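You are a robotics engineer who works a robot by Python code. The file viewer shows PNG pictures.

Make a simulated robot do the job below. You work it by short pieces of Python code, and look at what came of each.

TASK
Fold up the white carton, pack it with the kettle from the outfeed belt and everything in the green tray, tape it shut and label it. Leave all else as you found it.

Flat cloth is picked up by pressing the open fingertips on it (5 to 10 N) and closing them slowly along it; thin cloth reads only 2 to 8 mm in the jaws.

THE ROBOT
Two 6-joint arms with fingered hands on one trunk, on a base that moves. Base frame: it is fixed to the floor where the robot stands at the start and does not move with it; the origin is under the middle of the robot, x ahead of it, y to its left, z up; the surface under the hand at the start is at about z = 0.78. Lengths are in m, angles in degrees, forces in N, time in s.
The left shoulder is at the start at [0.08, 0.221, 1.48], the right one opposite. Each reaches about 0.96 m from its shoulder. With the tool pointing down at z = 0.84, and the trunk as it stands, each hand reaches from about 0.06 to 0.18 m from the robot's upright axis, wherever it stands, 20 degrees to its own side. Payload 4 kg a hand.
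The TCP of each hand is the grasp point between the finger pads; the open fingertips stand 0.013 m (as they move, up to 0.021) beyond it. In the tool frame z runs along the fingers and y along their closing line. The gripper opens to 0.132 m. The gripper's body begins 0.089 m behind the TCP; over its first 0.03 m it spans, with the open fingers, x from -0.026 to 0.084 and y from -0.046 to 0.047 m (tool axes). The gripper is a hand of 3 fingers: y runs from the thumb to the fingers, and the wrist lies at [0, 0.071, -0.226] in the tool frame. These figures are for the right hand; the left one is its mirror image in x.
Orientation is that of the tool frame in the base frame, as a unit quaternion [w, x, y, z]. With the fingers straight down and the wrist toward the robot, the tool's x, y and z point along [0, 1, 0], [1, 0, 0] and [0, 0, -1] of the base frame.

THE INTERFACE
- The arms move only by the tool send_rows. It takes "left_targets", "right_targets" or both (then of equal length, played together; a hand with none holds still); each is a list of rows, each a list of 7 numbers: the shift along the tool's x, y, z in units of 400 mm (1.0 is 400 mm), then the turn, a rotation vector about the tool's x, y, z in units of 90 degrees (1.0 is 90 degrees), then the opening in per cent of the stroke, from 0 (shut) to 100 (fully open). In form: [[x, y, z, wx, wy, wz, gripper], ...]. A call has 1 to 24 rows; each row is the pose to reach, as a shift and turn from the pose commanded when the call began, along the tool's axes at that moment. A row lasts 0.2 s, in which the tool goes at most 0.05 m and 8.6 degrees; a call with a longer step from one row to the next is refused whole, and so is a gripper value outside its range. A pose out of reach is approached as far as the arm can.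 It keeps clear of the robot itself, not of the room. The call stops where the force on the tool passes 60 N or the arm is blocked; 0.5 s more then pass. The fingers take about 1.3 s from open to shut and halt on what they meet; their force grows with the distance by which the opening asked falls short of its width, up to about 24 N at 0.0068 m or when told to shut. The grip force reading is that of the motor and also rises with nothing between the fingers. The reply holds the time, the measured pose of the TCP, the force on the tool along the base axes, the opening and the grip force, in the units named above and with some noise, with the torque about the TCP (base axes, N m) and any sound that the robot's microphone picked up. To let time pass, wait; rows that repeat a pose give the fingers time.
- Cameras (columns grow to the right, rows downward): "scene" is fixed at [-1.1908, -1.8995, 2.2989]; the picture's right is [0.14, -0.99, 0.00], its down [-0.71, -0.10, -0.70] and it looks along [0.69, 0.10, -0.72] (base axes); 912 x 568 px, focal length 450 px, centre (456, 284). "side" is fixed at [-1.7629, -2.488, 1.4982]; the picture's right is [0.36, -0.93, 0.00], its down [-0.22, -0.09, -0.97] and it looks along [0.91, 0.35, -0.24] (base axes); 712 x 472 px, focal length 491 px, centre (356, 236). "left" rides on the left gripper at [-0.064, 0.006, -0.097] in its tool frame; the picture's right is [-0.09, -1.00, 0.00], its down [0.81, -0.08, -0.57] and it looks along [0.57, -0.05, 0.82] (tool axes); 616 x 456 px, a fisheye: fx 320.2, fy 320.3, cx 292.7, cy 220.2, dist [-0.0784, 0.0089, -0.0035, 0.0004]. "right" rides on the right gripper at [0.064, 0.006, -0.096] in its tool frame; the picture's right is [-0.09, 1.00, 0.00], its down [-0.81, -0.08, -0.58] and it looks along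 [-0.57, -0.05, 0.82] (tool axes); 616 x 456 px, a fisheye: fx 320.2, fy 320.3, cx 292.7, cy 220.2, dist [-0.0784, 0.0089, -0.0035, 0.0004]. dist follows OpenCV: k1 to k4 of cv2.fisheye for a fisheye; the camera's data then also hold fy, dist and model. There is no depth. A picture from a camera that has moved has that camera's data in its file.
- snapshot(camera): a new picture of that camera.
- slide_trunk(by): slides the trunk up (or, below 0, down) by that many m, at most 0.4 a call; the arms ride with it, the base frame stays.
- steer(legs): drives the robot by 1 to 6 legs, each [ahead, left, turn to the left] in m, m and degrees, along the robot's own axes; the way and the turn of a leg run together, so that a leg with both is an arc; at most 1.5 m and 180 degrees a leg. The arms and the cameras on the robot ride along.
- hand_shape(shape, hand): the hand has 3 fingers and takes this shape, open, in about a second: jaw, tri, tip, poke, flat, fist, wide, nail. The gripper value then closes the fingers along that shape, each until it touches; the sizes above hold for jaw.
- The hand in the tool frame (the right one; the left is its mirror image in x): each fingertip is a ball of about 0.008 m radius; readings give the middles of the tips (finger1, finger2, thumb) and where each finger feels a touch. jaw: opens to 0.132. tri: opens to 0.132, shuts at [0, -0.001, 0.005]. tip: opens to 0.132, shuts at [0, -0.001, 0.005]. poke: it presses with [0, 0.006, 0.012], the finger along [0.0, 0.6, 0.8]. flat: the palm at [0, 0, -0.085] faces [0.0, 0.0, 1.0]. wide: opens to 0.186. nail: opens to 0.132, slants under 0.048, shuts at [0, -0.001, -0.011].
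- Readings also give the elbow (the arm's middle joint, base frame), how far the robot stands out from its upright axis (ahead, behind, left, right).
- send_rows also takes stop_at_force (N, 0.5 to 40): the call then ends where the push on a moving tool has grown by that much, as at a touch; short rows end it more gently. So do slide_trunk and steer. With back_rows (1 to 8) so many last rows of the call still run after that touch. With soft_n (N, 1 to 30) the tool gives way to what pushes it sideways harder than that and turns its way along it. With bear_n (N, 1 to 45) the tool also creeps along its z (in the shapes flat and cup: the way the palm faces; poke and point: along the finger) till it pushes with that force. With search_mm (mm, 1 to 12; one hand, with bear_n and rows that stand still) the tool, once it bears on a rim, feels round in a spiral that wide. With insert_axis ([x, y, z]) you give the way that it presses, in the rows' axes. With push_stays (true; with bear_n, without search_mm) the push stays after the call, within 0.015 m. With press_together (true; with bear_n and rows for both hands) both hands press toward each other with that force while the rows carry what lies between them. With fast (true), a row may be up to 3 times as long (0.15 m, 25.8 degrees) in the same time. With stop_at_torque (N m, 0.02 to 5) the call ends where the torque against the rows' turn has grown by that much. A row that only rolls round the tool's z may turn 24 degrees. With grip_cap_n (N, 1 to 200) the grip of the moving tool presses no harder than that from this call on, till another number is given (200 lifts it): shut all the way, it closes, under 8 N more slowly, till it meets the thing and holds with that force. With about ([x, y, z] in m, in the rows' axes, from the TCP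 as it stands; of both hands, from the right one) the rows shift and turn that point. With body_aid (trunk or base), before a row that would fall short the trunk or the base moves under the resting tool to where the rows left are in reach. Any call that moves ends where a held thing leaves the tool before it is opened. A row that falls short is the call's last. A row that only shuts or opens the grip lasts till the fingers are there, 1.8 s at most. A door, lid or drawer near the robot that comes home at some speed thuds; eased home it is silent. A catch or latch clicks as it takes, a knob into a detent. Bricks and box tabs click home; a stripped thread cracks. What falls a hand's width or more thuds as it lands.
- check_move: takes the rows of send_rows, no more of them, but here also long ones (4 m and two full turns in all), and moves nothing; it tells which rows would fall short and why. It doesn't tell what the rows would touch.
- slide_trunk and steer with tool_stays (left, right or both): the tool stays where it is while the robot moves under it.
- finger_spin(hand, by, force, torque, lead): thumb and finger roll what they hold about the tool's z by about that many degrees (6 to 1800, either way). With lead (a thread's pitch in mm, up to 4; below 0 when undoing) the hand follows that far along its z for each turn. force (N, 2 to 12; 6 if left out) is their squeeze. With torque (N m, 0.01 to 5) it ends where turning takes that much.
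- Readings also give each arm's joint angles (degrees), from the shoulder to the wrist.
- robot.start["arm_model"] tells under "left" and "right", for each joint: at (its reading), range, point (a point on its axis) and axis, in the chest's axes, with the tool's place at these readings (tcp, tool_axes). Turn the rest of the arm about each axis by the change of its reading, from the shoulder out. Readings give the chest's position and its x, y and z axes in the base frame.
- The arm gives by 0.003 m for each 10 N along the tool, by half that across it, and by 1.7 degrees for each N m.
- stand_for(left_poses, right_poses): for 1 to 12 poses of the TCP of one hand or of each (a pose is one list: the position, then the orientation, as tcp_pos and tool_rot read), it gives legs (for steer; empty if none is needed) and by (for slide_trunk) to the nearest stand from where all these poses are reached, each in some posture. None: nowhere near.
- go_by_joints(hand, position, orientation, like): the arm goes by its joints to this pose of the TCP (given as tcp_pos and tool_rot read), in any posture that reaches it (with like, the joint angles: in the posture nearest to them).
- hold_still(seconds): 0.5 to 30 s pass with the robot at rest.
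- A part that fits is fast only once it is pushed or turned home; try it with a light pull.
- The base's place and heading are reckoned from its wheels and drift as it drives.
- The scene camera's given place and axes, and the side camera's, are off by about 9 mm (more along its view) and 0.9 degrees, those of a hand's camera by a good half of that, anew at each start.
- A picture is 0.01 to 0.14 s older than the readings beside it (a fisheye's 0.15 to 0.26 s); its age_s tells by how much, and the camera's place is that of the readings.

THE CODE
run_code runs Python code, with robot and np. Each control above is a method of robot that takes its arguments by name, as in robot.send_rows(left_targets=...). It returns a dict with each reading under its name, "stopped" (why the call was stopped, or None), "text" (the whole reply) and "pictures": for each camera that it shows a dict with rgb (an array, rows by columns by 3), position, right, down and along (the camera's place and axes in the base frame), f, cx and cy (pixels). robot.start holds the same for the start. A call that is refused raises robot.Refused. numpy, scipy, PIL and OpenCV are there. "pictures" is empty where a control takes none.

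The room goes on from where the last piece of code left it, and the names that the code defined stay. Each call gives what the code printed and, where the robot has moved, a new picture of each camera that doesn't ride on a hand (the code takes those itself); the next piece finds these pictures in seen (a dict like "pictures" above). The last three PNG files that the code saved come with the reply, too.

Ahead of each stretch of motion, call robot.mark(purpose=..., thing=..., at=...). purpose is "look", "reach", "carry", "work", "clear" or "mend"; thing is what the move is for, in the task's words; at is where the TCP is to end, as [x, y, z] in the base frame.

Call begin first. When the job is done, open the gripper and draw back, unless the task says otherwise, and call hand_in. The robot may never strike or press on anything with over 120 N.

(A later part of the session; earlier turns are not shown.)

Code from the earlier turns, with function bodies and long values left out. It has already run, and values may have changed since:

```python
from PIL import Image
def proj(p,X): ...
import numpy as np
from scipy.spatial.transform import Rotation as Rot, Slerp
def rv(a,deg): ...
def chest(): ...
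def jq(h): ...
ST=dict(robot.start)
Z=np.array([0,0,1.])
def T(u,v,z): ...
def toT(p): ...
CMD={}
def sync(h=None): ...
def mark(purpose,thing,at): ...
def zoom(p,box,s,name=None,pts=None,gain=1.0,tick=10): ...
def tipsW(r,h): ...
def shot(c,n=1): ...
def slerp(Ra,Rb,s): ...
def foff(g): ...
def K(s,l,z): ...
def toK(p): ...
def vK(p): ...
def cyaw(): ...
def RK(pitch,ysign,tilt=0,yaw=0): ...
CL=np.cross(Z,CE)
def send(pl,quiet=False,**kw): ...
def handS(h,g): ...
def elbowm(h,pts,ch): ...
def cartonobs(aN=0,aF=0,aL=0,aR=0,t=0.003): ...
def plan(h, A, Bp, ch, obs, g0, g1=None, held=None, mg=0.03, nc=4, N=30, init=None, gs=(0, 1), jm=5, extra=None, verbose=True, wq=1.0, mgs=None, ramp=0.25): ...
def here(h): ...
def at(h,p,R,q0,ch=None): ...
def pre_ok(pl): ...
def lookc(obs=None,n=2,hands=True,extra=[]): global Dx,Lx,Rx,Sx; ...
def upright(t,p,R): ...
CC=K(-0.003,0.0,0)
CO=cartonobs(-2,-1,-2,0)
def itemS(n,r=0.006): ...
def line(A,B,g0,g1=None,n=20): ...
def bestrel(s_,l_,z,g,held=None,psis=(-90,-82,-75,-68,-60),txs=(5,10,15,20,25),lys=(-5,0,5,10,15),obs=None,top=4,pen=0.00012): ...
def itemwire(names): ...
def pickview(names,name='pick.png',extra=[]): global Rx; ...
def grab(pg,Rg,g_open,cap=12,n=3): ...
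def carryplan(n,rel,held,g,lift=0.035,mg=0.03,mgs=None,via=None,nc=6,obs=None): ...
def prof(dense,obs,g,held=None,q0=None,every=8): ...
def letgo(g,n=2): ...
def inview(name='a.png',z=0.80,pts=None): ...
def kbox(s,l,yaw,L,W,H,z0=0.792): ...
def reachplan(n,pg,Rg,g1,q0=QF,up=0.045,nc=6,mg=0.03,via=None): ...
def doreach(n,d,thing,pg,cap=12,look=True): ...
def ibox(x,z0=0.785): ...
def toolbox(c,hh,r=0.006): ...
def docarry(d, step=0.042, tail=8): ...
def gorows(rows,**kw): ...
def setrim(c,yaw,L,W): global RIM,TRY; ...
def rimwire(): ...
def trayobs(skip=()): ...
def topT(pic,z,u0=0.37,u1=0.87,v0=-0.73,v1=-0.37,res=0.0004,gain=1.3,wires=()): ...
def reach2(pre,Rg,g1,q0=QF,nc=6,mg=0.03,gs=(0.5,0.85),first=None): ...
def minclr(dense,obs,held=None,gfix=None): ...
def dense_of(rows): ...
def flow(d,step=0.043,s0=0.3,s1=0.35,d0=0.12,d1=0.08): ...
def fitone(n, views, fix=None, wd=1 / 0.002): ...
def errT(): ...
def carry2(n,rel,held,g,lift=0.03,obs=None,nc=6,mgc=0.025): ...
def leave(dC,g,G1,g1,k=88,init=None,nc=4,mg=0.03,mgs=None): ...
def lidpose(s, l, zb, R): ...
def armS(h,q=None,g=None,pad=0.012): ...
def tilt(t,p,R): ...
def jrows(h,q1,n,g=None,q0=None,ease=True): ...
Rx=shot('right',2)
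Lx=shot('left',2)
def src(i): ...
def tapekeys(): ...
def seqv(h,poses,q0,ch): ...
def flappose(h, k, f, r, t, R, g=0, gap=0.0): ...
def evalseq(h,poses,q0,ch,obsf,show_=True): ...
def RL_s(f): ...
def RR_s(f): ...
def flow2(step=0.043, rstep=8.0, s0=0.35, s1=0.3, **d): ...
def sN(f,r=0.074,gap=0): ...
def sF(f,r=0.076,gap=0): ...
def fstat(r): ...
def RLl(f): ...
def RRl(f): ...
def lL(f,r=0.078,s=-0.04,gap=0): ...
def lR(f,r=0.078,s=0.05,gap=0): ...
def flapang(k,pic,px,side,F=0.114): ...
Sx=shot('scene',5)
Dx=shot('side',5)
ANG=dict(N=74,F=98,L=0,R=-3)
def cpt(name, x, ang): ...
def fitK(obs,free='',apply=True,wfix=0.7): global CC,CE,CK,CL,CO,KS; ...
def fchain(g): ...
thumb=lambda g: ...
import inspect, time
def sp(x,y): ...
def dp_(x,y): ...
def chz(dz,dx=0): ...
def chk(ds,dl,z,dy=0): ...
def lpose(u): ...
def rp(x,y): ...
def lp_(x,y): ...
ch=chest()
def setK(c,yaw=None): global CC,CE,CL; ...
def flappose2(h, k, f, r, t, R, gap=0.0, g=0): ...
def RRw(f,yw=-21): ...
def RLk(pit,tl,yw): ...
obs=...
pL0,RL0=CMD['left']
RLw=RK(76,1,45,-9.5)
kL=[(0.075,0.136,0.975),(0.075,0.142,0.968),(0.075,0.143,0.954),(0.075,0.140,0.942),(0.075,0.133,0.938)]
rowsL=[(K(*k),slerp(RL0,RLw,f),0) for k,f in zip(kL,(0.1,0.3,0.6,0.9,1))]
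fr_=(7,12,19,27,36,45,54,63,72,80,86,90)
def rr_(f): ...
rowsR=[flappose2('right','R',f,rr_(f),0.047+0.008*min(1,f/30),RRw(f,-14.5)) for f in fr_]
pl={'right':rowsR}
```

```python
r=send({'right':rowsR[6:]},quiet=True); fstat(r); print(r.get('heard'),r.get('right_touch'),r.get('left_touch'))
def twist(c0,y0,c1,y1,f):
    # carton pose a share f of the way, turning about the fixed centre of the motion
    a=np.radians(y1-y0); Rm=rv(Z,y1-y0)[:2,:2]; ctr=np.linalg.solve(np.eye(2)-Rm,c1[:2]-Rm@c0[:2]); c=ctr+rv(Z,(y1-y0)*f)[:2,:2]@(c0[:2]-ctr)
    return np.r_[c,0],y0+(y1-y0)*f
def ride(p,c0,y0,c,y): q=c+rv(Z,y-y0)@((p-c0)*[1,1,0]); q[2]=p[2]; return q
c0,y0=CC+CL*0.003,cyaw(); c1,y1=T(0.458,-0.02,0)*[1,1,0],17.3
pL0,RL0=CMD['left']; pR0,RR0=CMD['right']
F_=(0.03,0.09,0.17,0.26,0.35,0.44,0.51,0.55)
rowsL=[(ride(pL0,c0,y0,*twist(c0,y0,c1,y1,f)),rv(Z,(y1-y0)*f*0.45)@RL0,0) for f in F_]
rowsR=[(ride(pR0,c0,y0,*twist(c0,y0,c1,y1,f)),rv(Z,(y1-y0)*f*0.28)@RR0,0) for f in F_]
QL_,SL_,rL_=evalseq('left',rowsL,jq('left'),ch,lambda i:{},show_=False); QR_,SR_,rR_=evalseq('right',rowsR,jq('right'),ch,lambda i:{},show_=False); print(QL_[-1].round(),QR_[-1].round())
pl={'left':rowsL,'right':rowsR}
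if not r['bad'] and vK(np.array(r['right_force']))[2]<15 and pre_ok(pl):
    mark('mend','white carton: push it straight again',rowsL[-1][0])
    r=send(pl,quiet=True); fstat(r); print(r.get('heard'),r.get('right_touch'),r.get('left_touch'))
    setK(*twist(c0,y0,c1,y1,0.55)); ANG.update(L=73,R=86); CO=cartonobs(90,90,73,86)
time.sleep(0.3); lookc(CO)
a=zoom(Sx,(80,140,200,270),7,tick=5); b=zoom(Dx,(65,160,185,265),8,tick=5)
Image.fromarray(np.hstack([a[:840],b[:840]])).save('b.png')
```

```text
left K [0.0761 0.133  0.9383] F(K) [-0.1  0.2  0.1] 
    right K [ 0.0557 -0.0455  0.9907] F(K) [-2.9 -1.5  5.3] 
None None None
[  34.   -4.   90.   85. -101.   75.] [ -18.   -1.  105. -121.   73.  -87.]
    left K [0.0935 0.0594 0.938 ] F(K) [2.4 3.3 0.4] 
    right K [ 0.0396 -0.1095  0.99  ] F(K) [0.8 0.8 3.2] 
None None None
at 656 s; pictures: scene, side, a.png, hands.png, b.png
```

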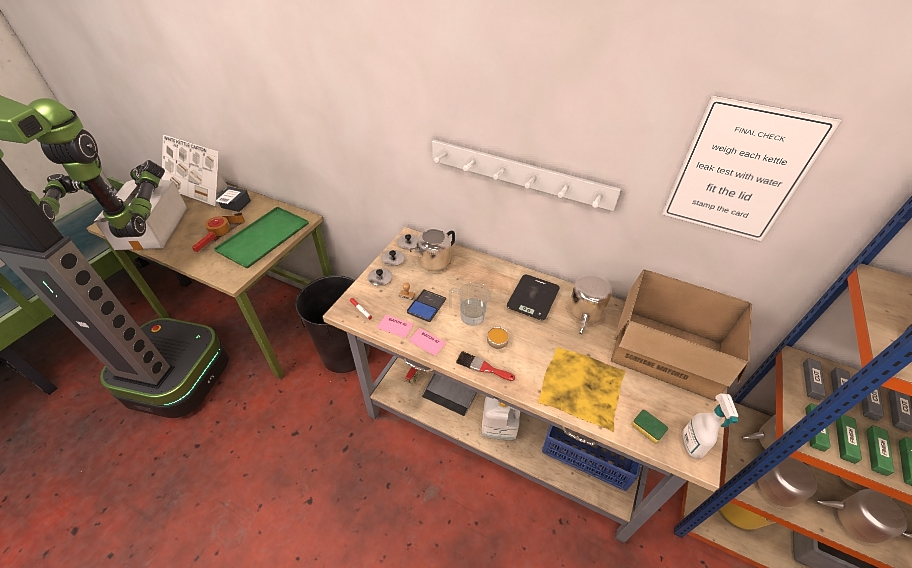

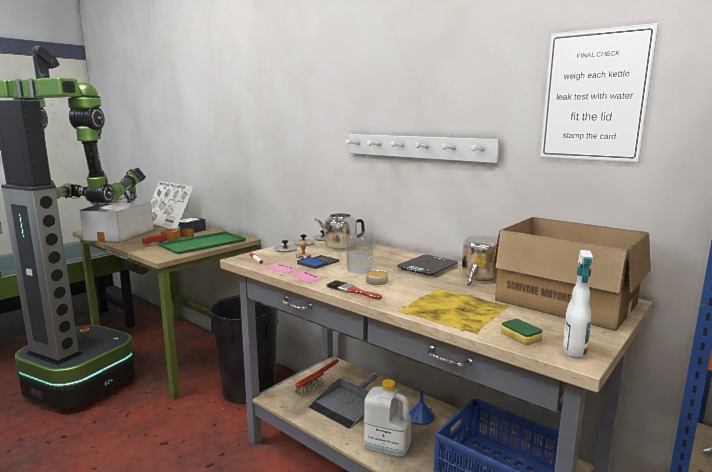

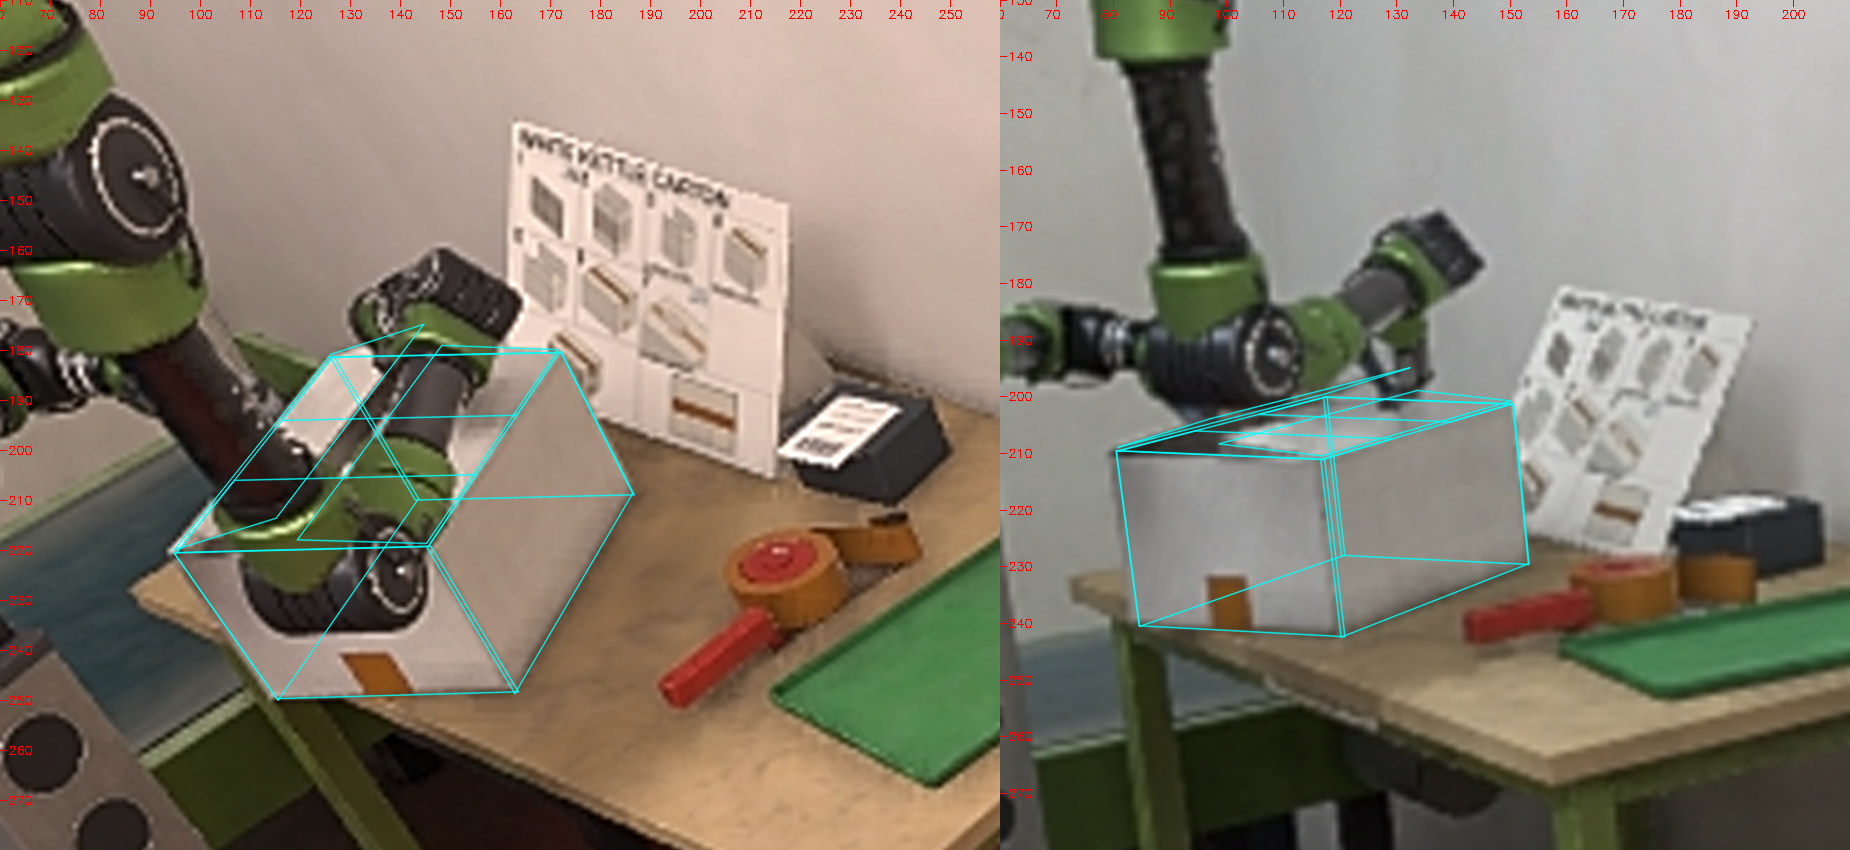

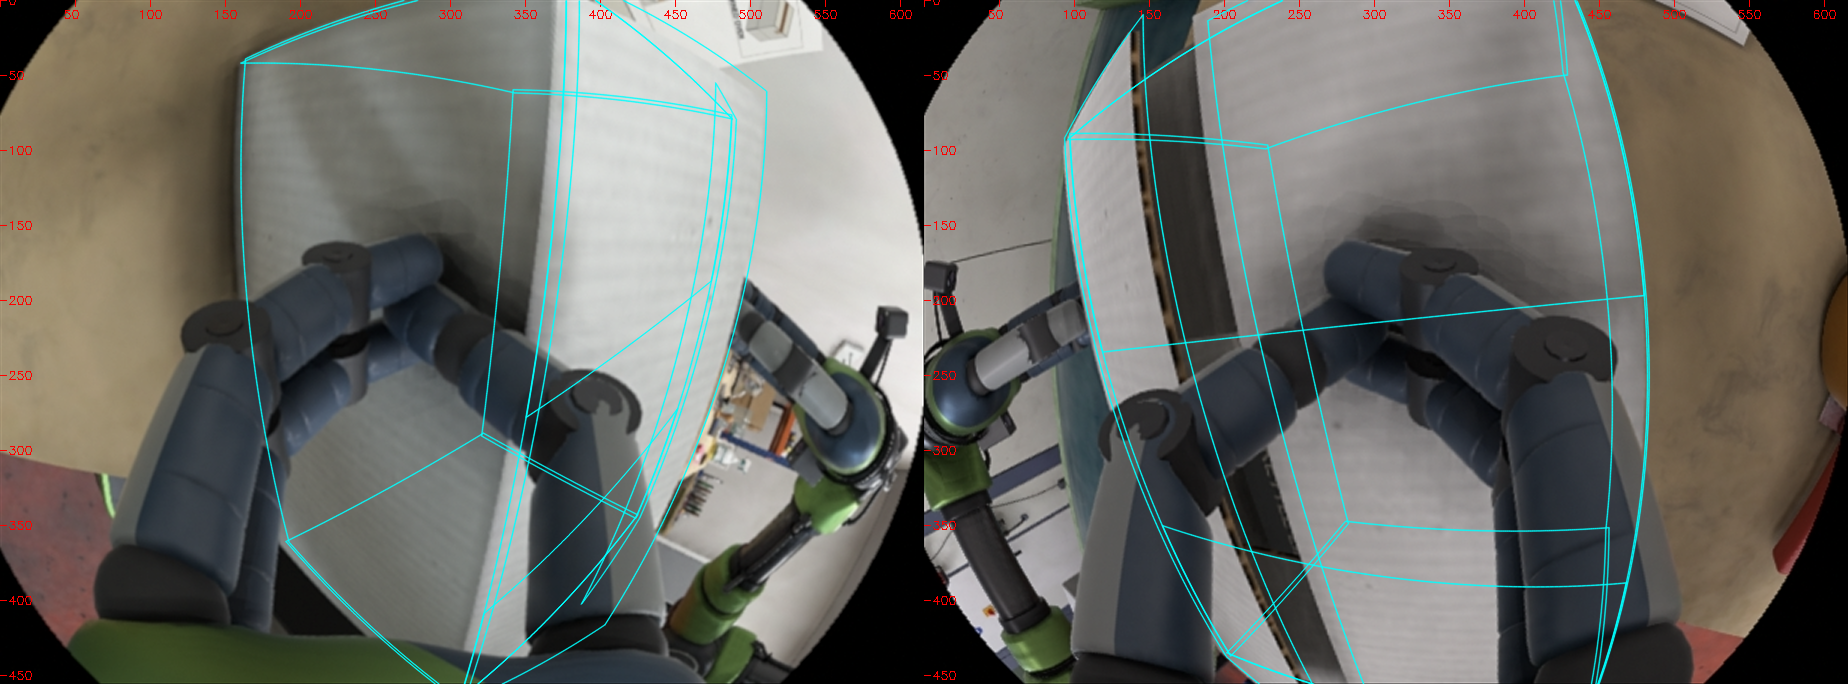

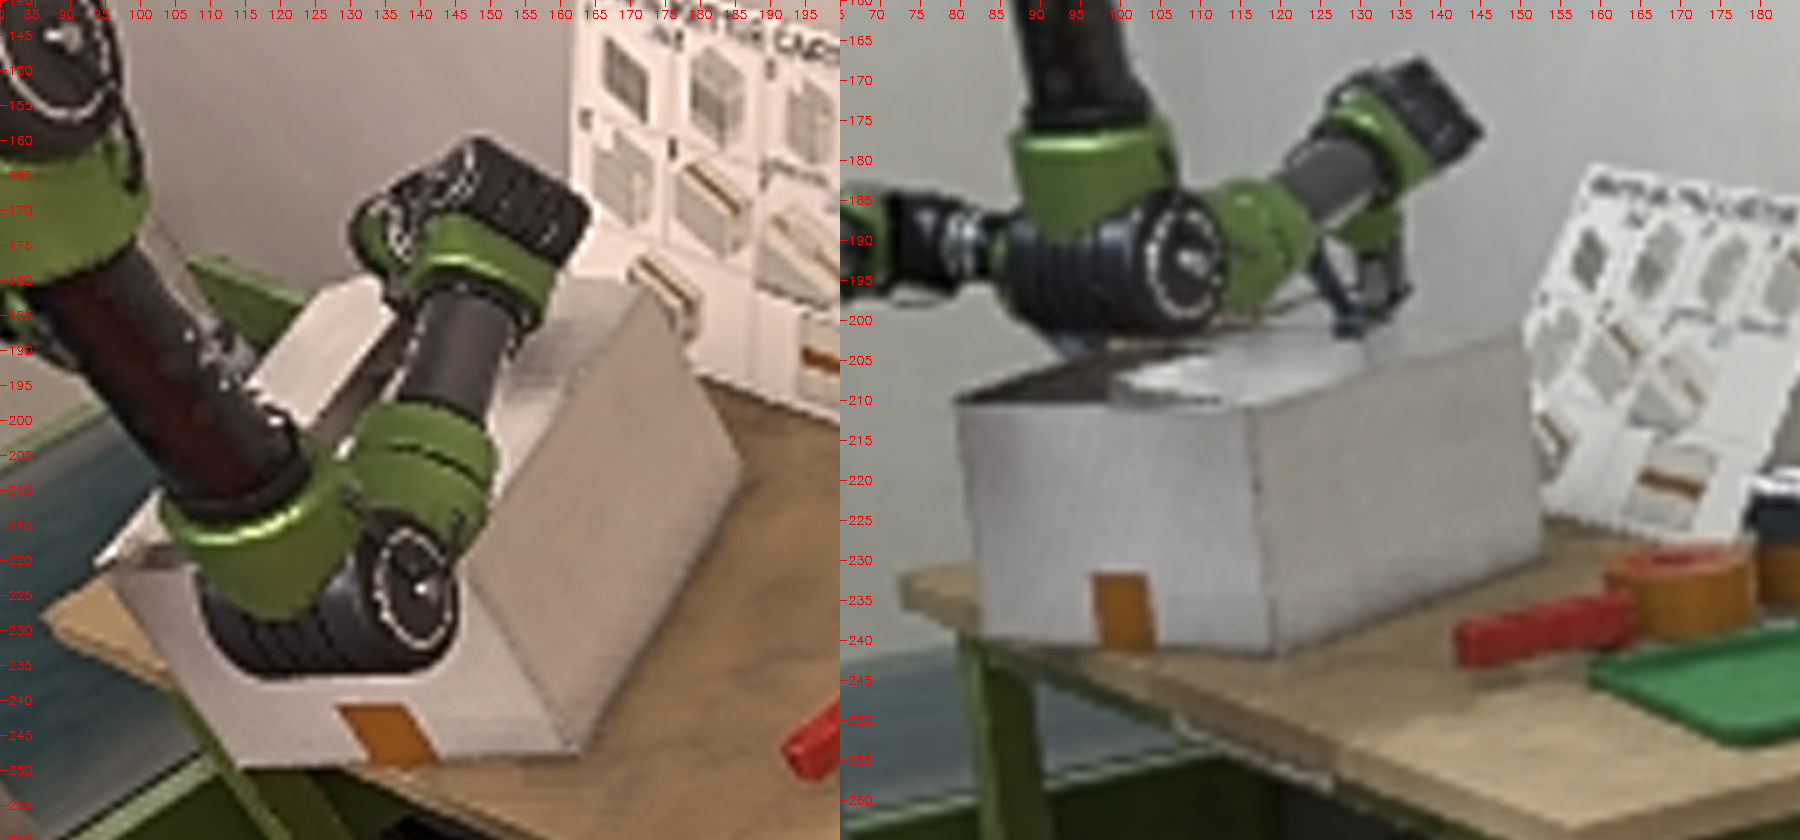

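```python
F_=(0.59,0.66,0.74,0.82,0.90,0.97,1.02)
rowsL=[(ride(pL0,c0,y0,*twist(c0,y0,c1,y1,f)),rv(Z,(y1-y0)*f*0.45)@RL0,0) for f in F_]
rowsR=[(ride(pR0,c0,y0,*twist(c0,y0,c1,y1,f))-Z*0.002,rv(Z,(y1-y0)*f*0.28)@RR0,0) for f in F_]
pl={'left':rowsL,'right':rowsR}
if pre_ok(pl):
    mark('mend','white carton: push it straight again',rowsL[-1][0])
    r=send(pl,quiet=True); print(r.get('heard'),r.get('right_touch'),r.get('left_touch'))
    setK(*twist(c0,y0,c1,y1,1.0)); CO=cartonobs(90,90,73,86); fstat(r)
time.sleep(0.3); lookc(CO)
a=zoom(Sx,(80,140,200,270),7,tick=5); b=zoom(Dx,(65,160,185,265),8,tick=5)
Image.fromarray(np.hstack([a[:840],b[:840]])).save('b.png')
```

```text
None None None
    left K [0.0771 0.1291 0.9365] F(K) [0.7 3.1 0.6] 
    right K [ 0.0563 -0.0495  0.9882] F(K) [1.1 0.3 3.5]
at 666 s; pictures: scene, side, a.png, hands.png, b.png
```

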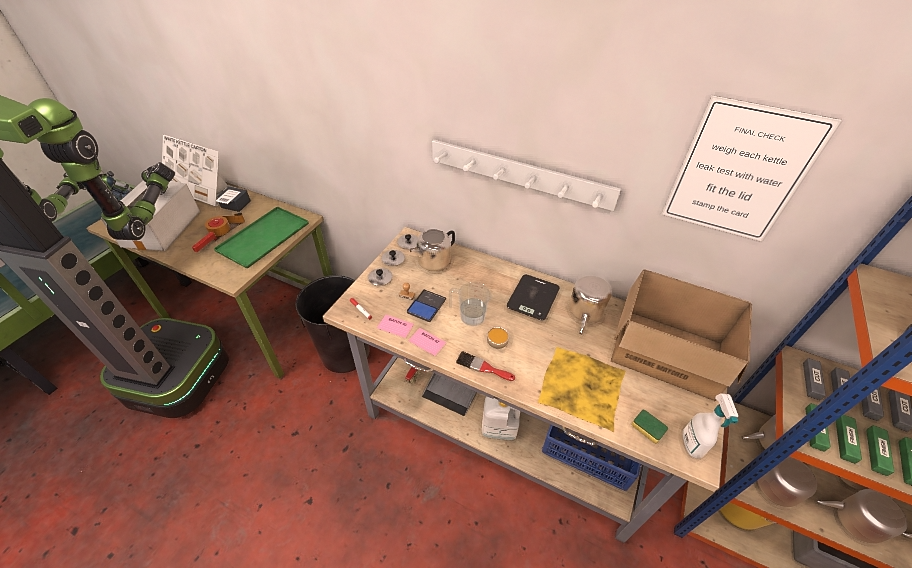

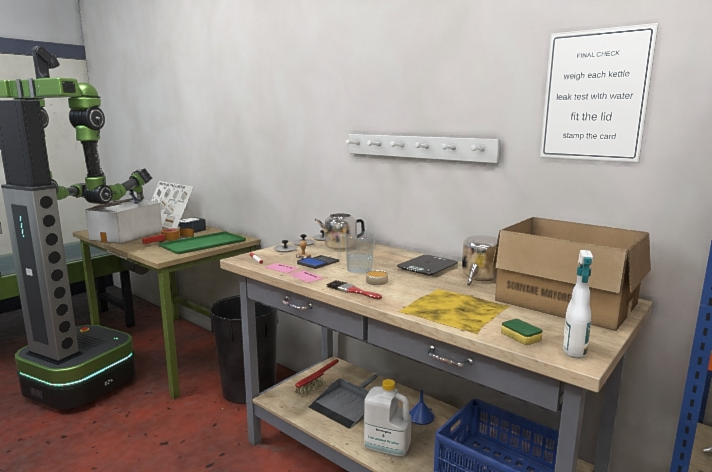

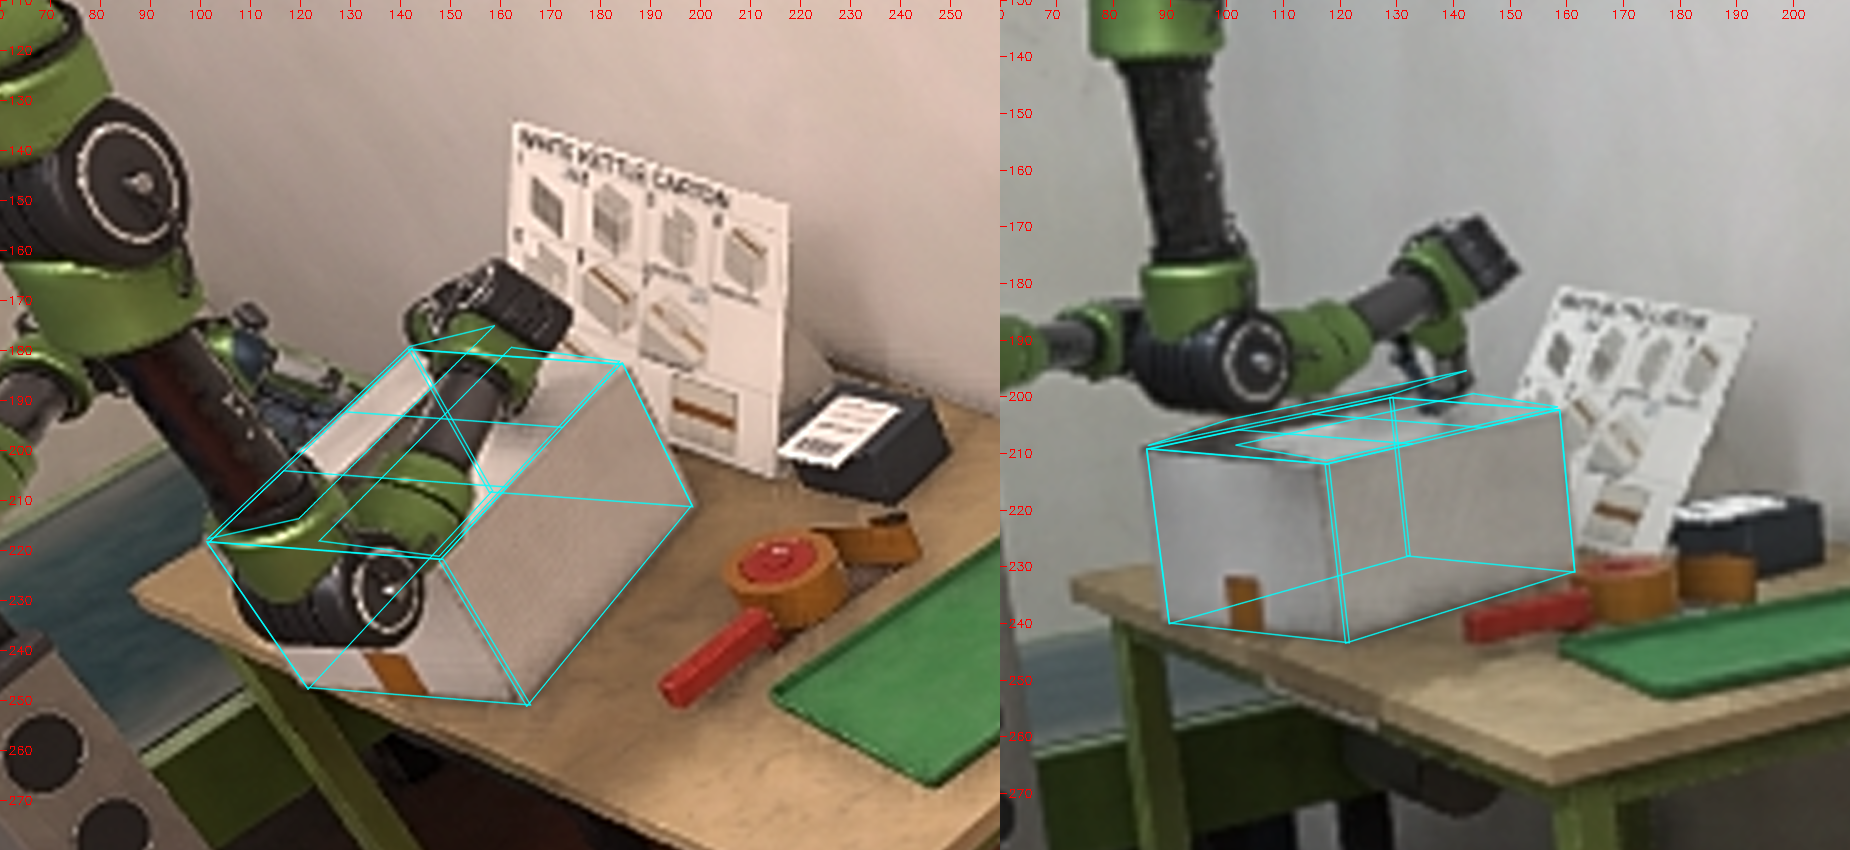

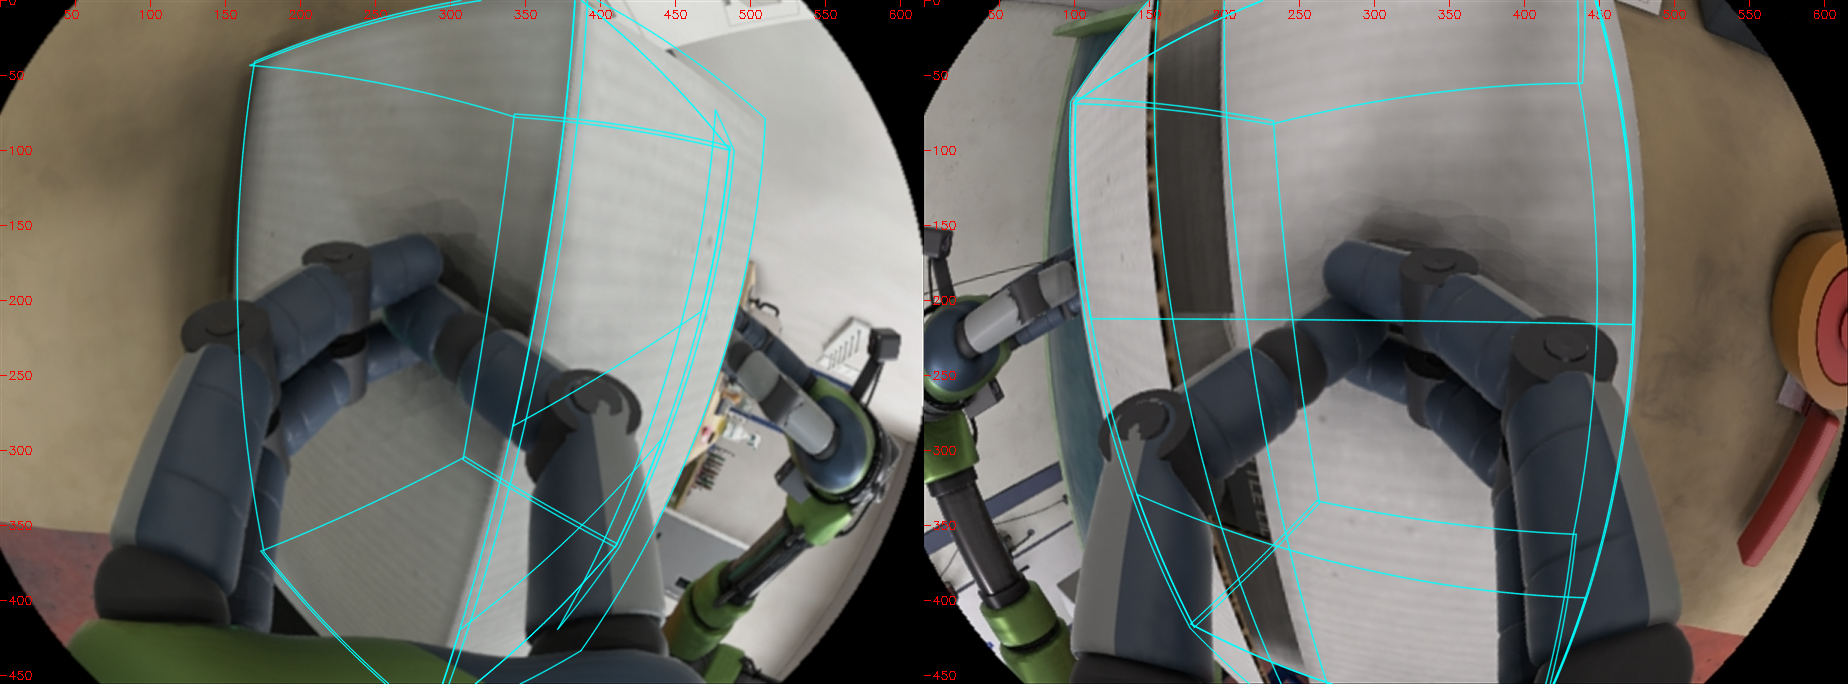

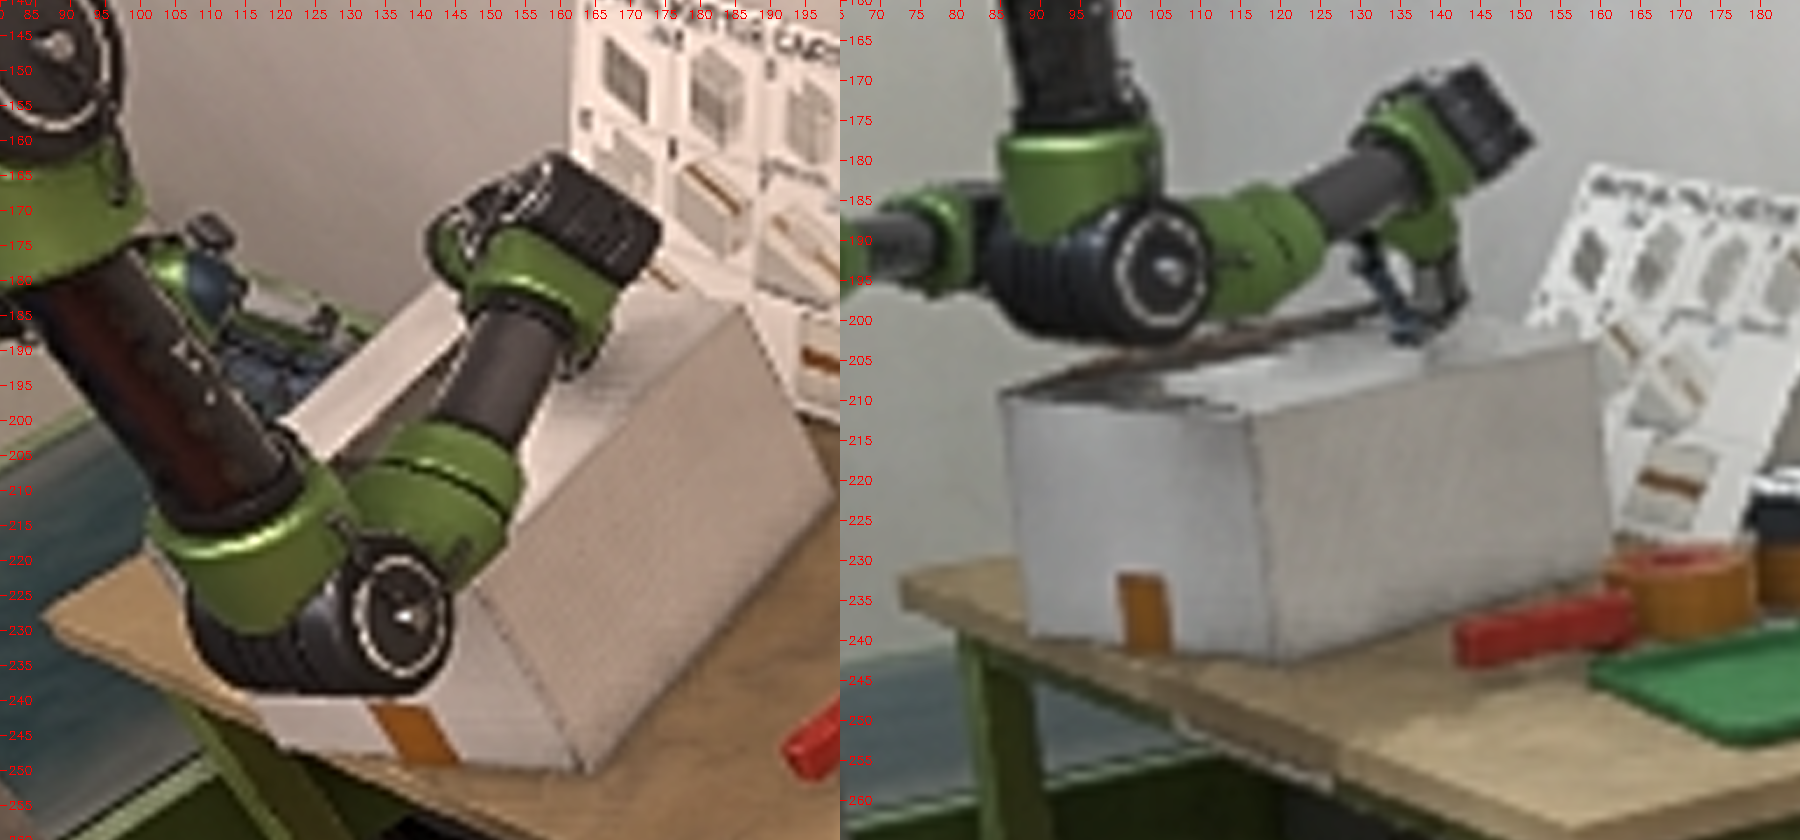

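```python
obs=[(Sx,'bNR',*sp(587,773)),(Sx,'bNL',*sp(283,750)),(Sx,'bFR',*sp(836,497)),(Sx,'hFR',*sp(742,306)),
(Dx,'bNL',*dp_(1030,634)),(Dx,'bNR',*dp_(1276,662)),(Dx,'hNL',*dp_(1003,398)),(Dx,'hNR',*dp_(1248,415)),(Dx,'hFR',*dp_(1594,341)),(Dx,'tRN',*dp_(1150,384)),
(Lx,'bFL',*lp_(254,66)),(Lx,'tLF',*lp_(766,124)),(Rx,'hFL',*rp(1070,103))]
fitK(obs,'LR'); sync('left'); sync('right'); fstat(ST); ch=chest()
tp=tapekeys(); _=evalseq('right',tp,[-6,28,64,-86,43,-35],ch,lambda i:{})
lookc(CO)
```

```text
shift [-0.0031  0.003  -1.5271] {'N': 90.0, 'F': 90.0, 'L': 72.7, 'R': 84.5} rms 1.18 [array([ 0.7, -0.3]), array([0.5, 0.1])]
[('hFR', [-2.1, -1.5]), ('tRN', [-4.6, 0.0])]
CC [ 0.4542 -0.018   0.    ] yaw 15.8
    left K [0.0768 0.1281 0.9365] F(K) [0.6 3.1 0.6] 
    right K [ 0.0608 -0.051   0.9882] F(K) [1.1 0.3 3.5] 
   [0.267 0.    1.1  ] [ -6.  26.  66. -86.  45. -35.] e0.000 jm32 el0.244 {}
   [ 0.254 -0.     1.014] [ -7.  27.  50. -73.  47. -54.] e0.000 jm16 el0.250 {}
   [0.237 0.    1.072] [ -7.  21.  69. -82.  45. -41.] e0.000 jm35 el0.214 {}
   [ 0.219 -0.     1.087] [ -7.  17.  75. -82.  45. -41.] e0.000 jm42 el0.193 {}
   [0.14  0.    1.093] [ -7.   4.  91. -79.  46. -46.] e0.000 jm51 el0.112 {}
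   [0.062 0.    1.096] [ -7.  -8. 104. -75.  46. -52.] e0.000 jm39 el0.047 {}
   [-0.019  0.     1.099] [ -8. -20. 112. -63.  51. -70.] e0.000 jm31 el0.058 {}
   [-0.116  0.     1.097] [ -9. -32. 114. -49.  66. -99.] e0.000 jm29 el0.073 {}
   [-0.211  0.     1.083] [ -13.  -41.  110.  -43.   84. -124.] e0.000 jm24 el0.095 {}
   [-0.244 -0.     1.068] [ -17.  -43.  107.  -41.   88. -133.] e0.000 jm22 el0.114 {}
   [-0.244 -0.     1.008] [ -18.  -38.   93.  -41.   94. -138.] e0.000 jm21 el0.106 {}
   [-0.22  -0.     1.021] [ -16.  -40.  100.  -40.   81. -124.] e0.000 jm25 el0.104 {}
   [-0.191 -0.     1.027] [ -14.  -40.  106.  -43.   69. -108.] e0.000 jm25 el0.096 {}
   [-0.212 -0.     1.038] [ -17.  -44.  110.  -41.   66. -109.] e0.000 jm21 el0.112 {}
at 673 s; pictures: a.png, hands.png
```

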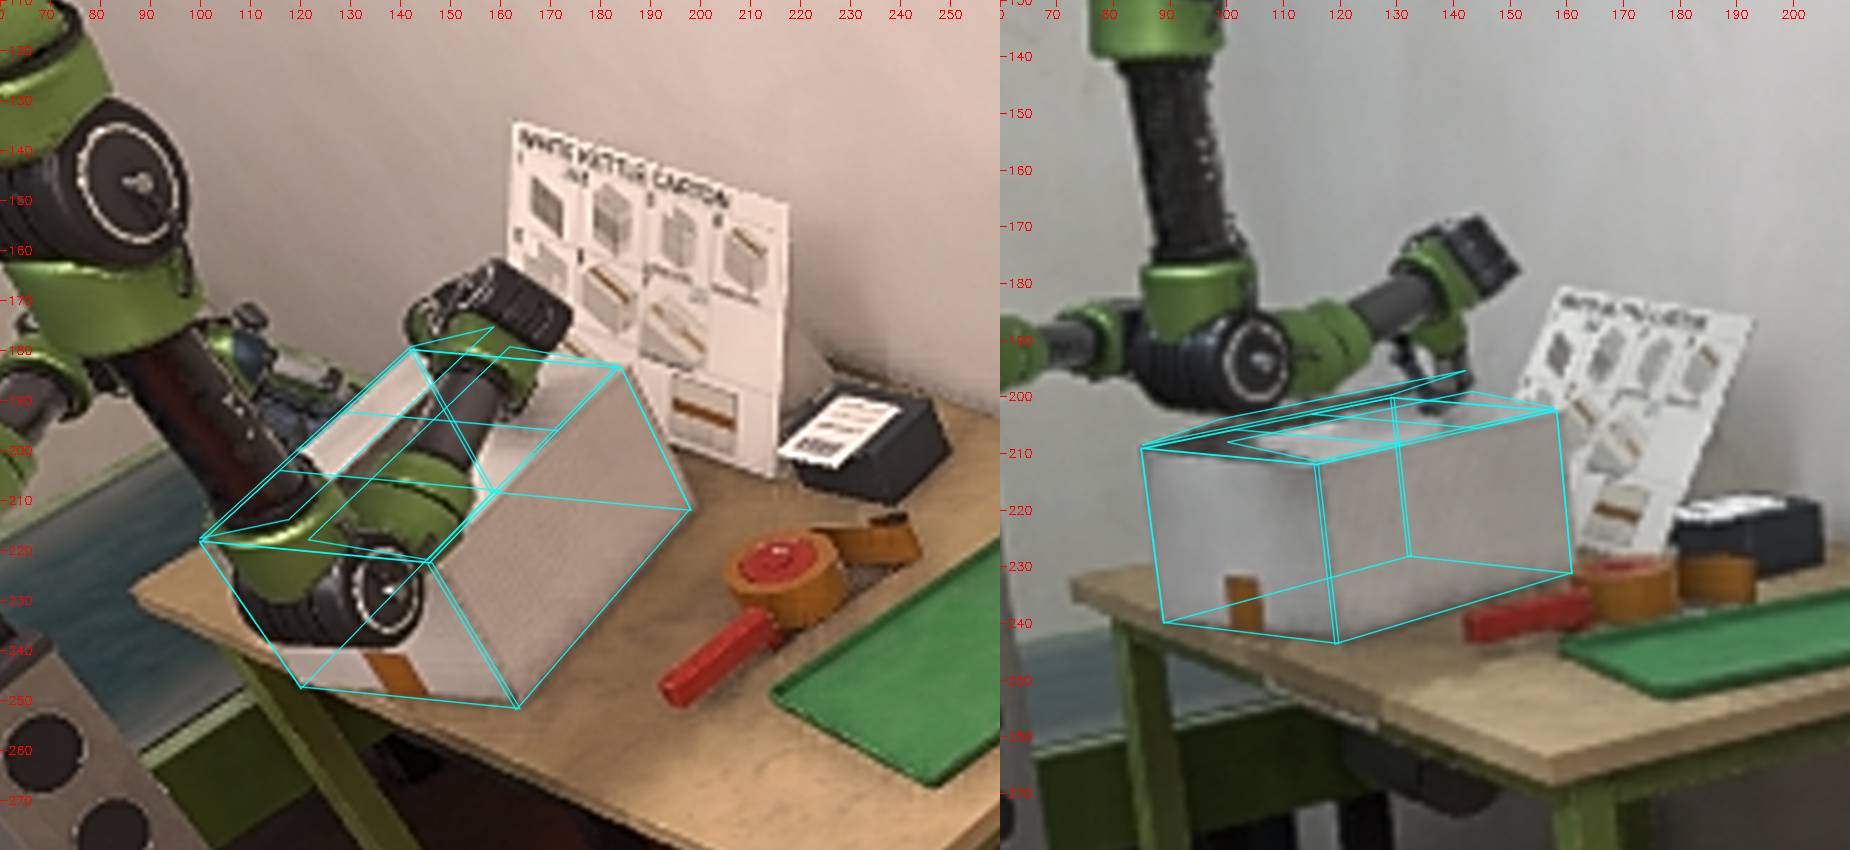

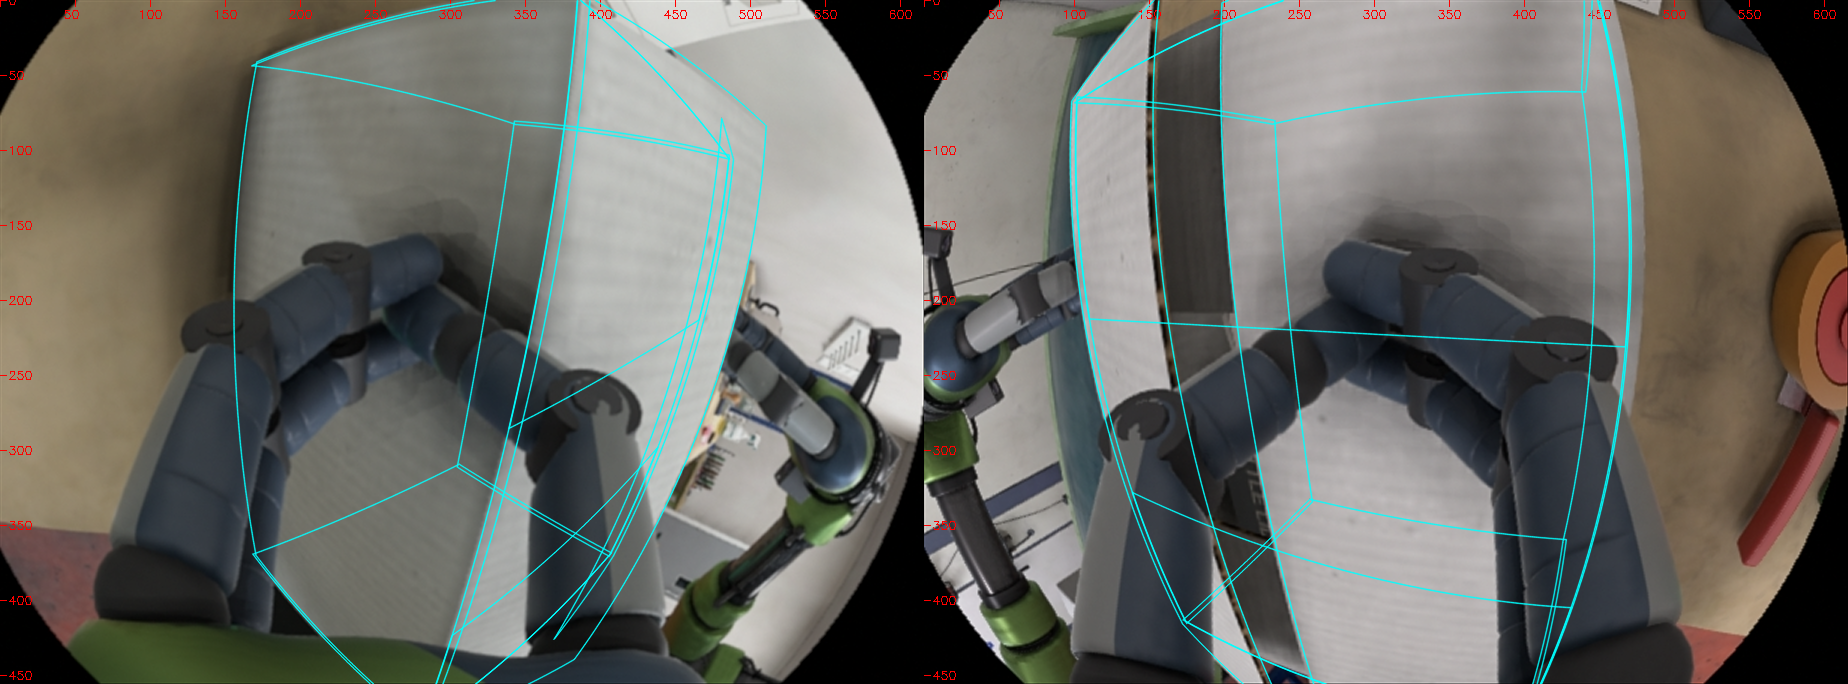

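```python
ch=chest(); RS=RK(66,1,-3.8); gS=48
print(handS('left',gS)[0][[0,7,14]].round(4), foff(gS))
A_=here('left'); pre_=K(-0.056,0.003,1.016); B_=at('left',pre_,RS,[-25,-25,125,45,-60,100]); print(B_[2].round())
oo=dict(cartonobs(90,90,73,85),R=armS('right',pad=0))
via=at('left',K(0.03,0.135,1.02),slerp(A_[1],RS,0.25),A_[2]); via2=at('left',K(-0.03,0.06,1.05),slerp(A_[1],RS,0.7),via[2])
_el=elbowm
def elbowm(h,pts,ch): return _el(h,pts,ch)-0.016
dL=plan('left',A_,B_,ch,oo,0,gS,mg=0.02,nc=4,init=[via[2],via2[2]],gs=(0.3,0.85),ramp=0.15,jm=7)
elbowm=_el
for i in range(0,121,12): print(toK(dL[i][0]).round(3),round(dL[i][2]),plan.Q[i].round())
end_=(K(-0.058,0.0,0.981),RS,gS)
_=evalseq('left',[(pre_,RS,gS),end_],B_[2],ch,lambda i:dict(cartonobs(90,90,(73,88)[i],86),R=armS('right',pad=0)))
```

```text
[[ 0.     -0.04    0.0045]
 [ 0.012   0.04    0.0045]
 [-0.012   0.04    0.0045]] [0.     0.0397 0.005 ]
[-35. -18. 134.  15. -76. 122.]
 plan left rows 11 len 0.28 jm [72. 48.  9. 74.  9. 50.] elb 0.028 {'cL': 0.02, 'fN': 0.045, 'fF': 0.026, 'fL': 0.02, 'fR': 0.034, 'R': 0.035} cost 0.05
[0.077 0.128 0.936] 0 [ 23.  -2.  88.  85. -94.  76.]
[0.065 0.154 0.942] 0 [  28.   -0.   86.   86. -100.   81.]
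[0.052 0.162 0.96 ] 0 [  30.    0.   87.   89. -104.   87.]
[0.039 0.155 0.98 ] 0 [  29.   -0.   91.   90. -106.   93.]
[0.027 0.136 0.997] 9 [  25.   -2.   99.   85. -106.   99.]
[0.014 0.112 1.011] 17 [  17.   -3.  110.   75. -105.  105.]
[0.002 0.088 1.026] 26 [   7.   -5.  121.   62. -103.  110.]
[-0.01   0.064  1.036] 35 [ -4.  -8. 129.  48. -98. 114.]
[-0.025  0.041  1.035] 44 [-15. -11. 133.  35. -92. 117.]
[-0.04   0.021  1.027] 48 [-26. -15. 134.  24. -85. 120.]
[-0.056  0.003  1.016] 48 [-35. -18. 134.  15. -76. 122.]
   [-0.056  0.003  1.016] [-35. -18. 134.  15. -76. 122.] e0.000 jm9 el0.091 {'fL': (0.009, 7)}
   [-0.058 -0.     0.981] [-36. -20. 129.  15. -70. 121.] e0.000 jm13 el0.098 {'fN': (-0.0, 0), 'fL': (-0.006, 7), 'fR': (-0.009, 0)}
at 673 s; pictures: none, as the robot has not moved
```

```python
dd=dL+line((pre_,RS),(K(-0.058,0.0,0.984),RS),gS,n=8)[1:]
rowsL=flow(dd,step=0.036,s0=0.4,s1=0.18,d1=0.09); print(len(rowsL),[toK(p)[2].round(3) for p,_,_ in rowsL[-5:]])
pl={'left':rowsL}
if pre_ok(pl):
    mark('work','long top flaps of the white carton: hold both shut',rowsL[-1][0])
    r=send(pl,quiet=True); fstat(r); print(r.get('heard'),r.get('left_touch'),r['left_fingertips'],[toK(x).round(4) for x in tipsW(r,'left')])
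    time.sleep(0.3); lookc(cartonobs(90,90,89,89))
```

```text
15 [np.float64(1.028), np.float64(1.018), np.float64(1.003), np.float64(0.992), np.float64(0.984)]
    left K [-0.0576 -0.0008  0.9875] F(K) [ 2.6 -0.   5.5] [None, [0.0163, 0.0398, 0.0142], [0.0054, -0.0443, 0.0132]]
    right K [ 0.0594 -0.0528  0.9869] F(K) [ 0.1  0.2 -0.5] 
None [None, [0.0163, 0.0398, 0.0142], [0.0054, -0.0443, 0.0132]] [[-0.0124, 0.0387, 0.0054], [0.012, 0.0388, 0.0054], [0.0001, -0.0397, 0.0043]] [array([-0.0439,  0.0378,  0.9902]), array([-0.0662,  0.0386,  0.9803]), array([-0.0562, -0.0401,  0.9809])]
at 684 s; pictures: scene, side, a.png, hands.png
```

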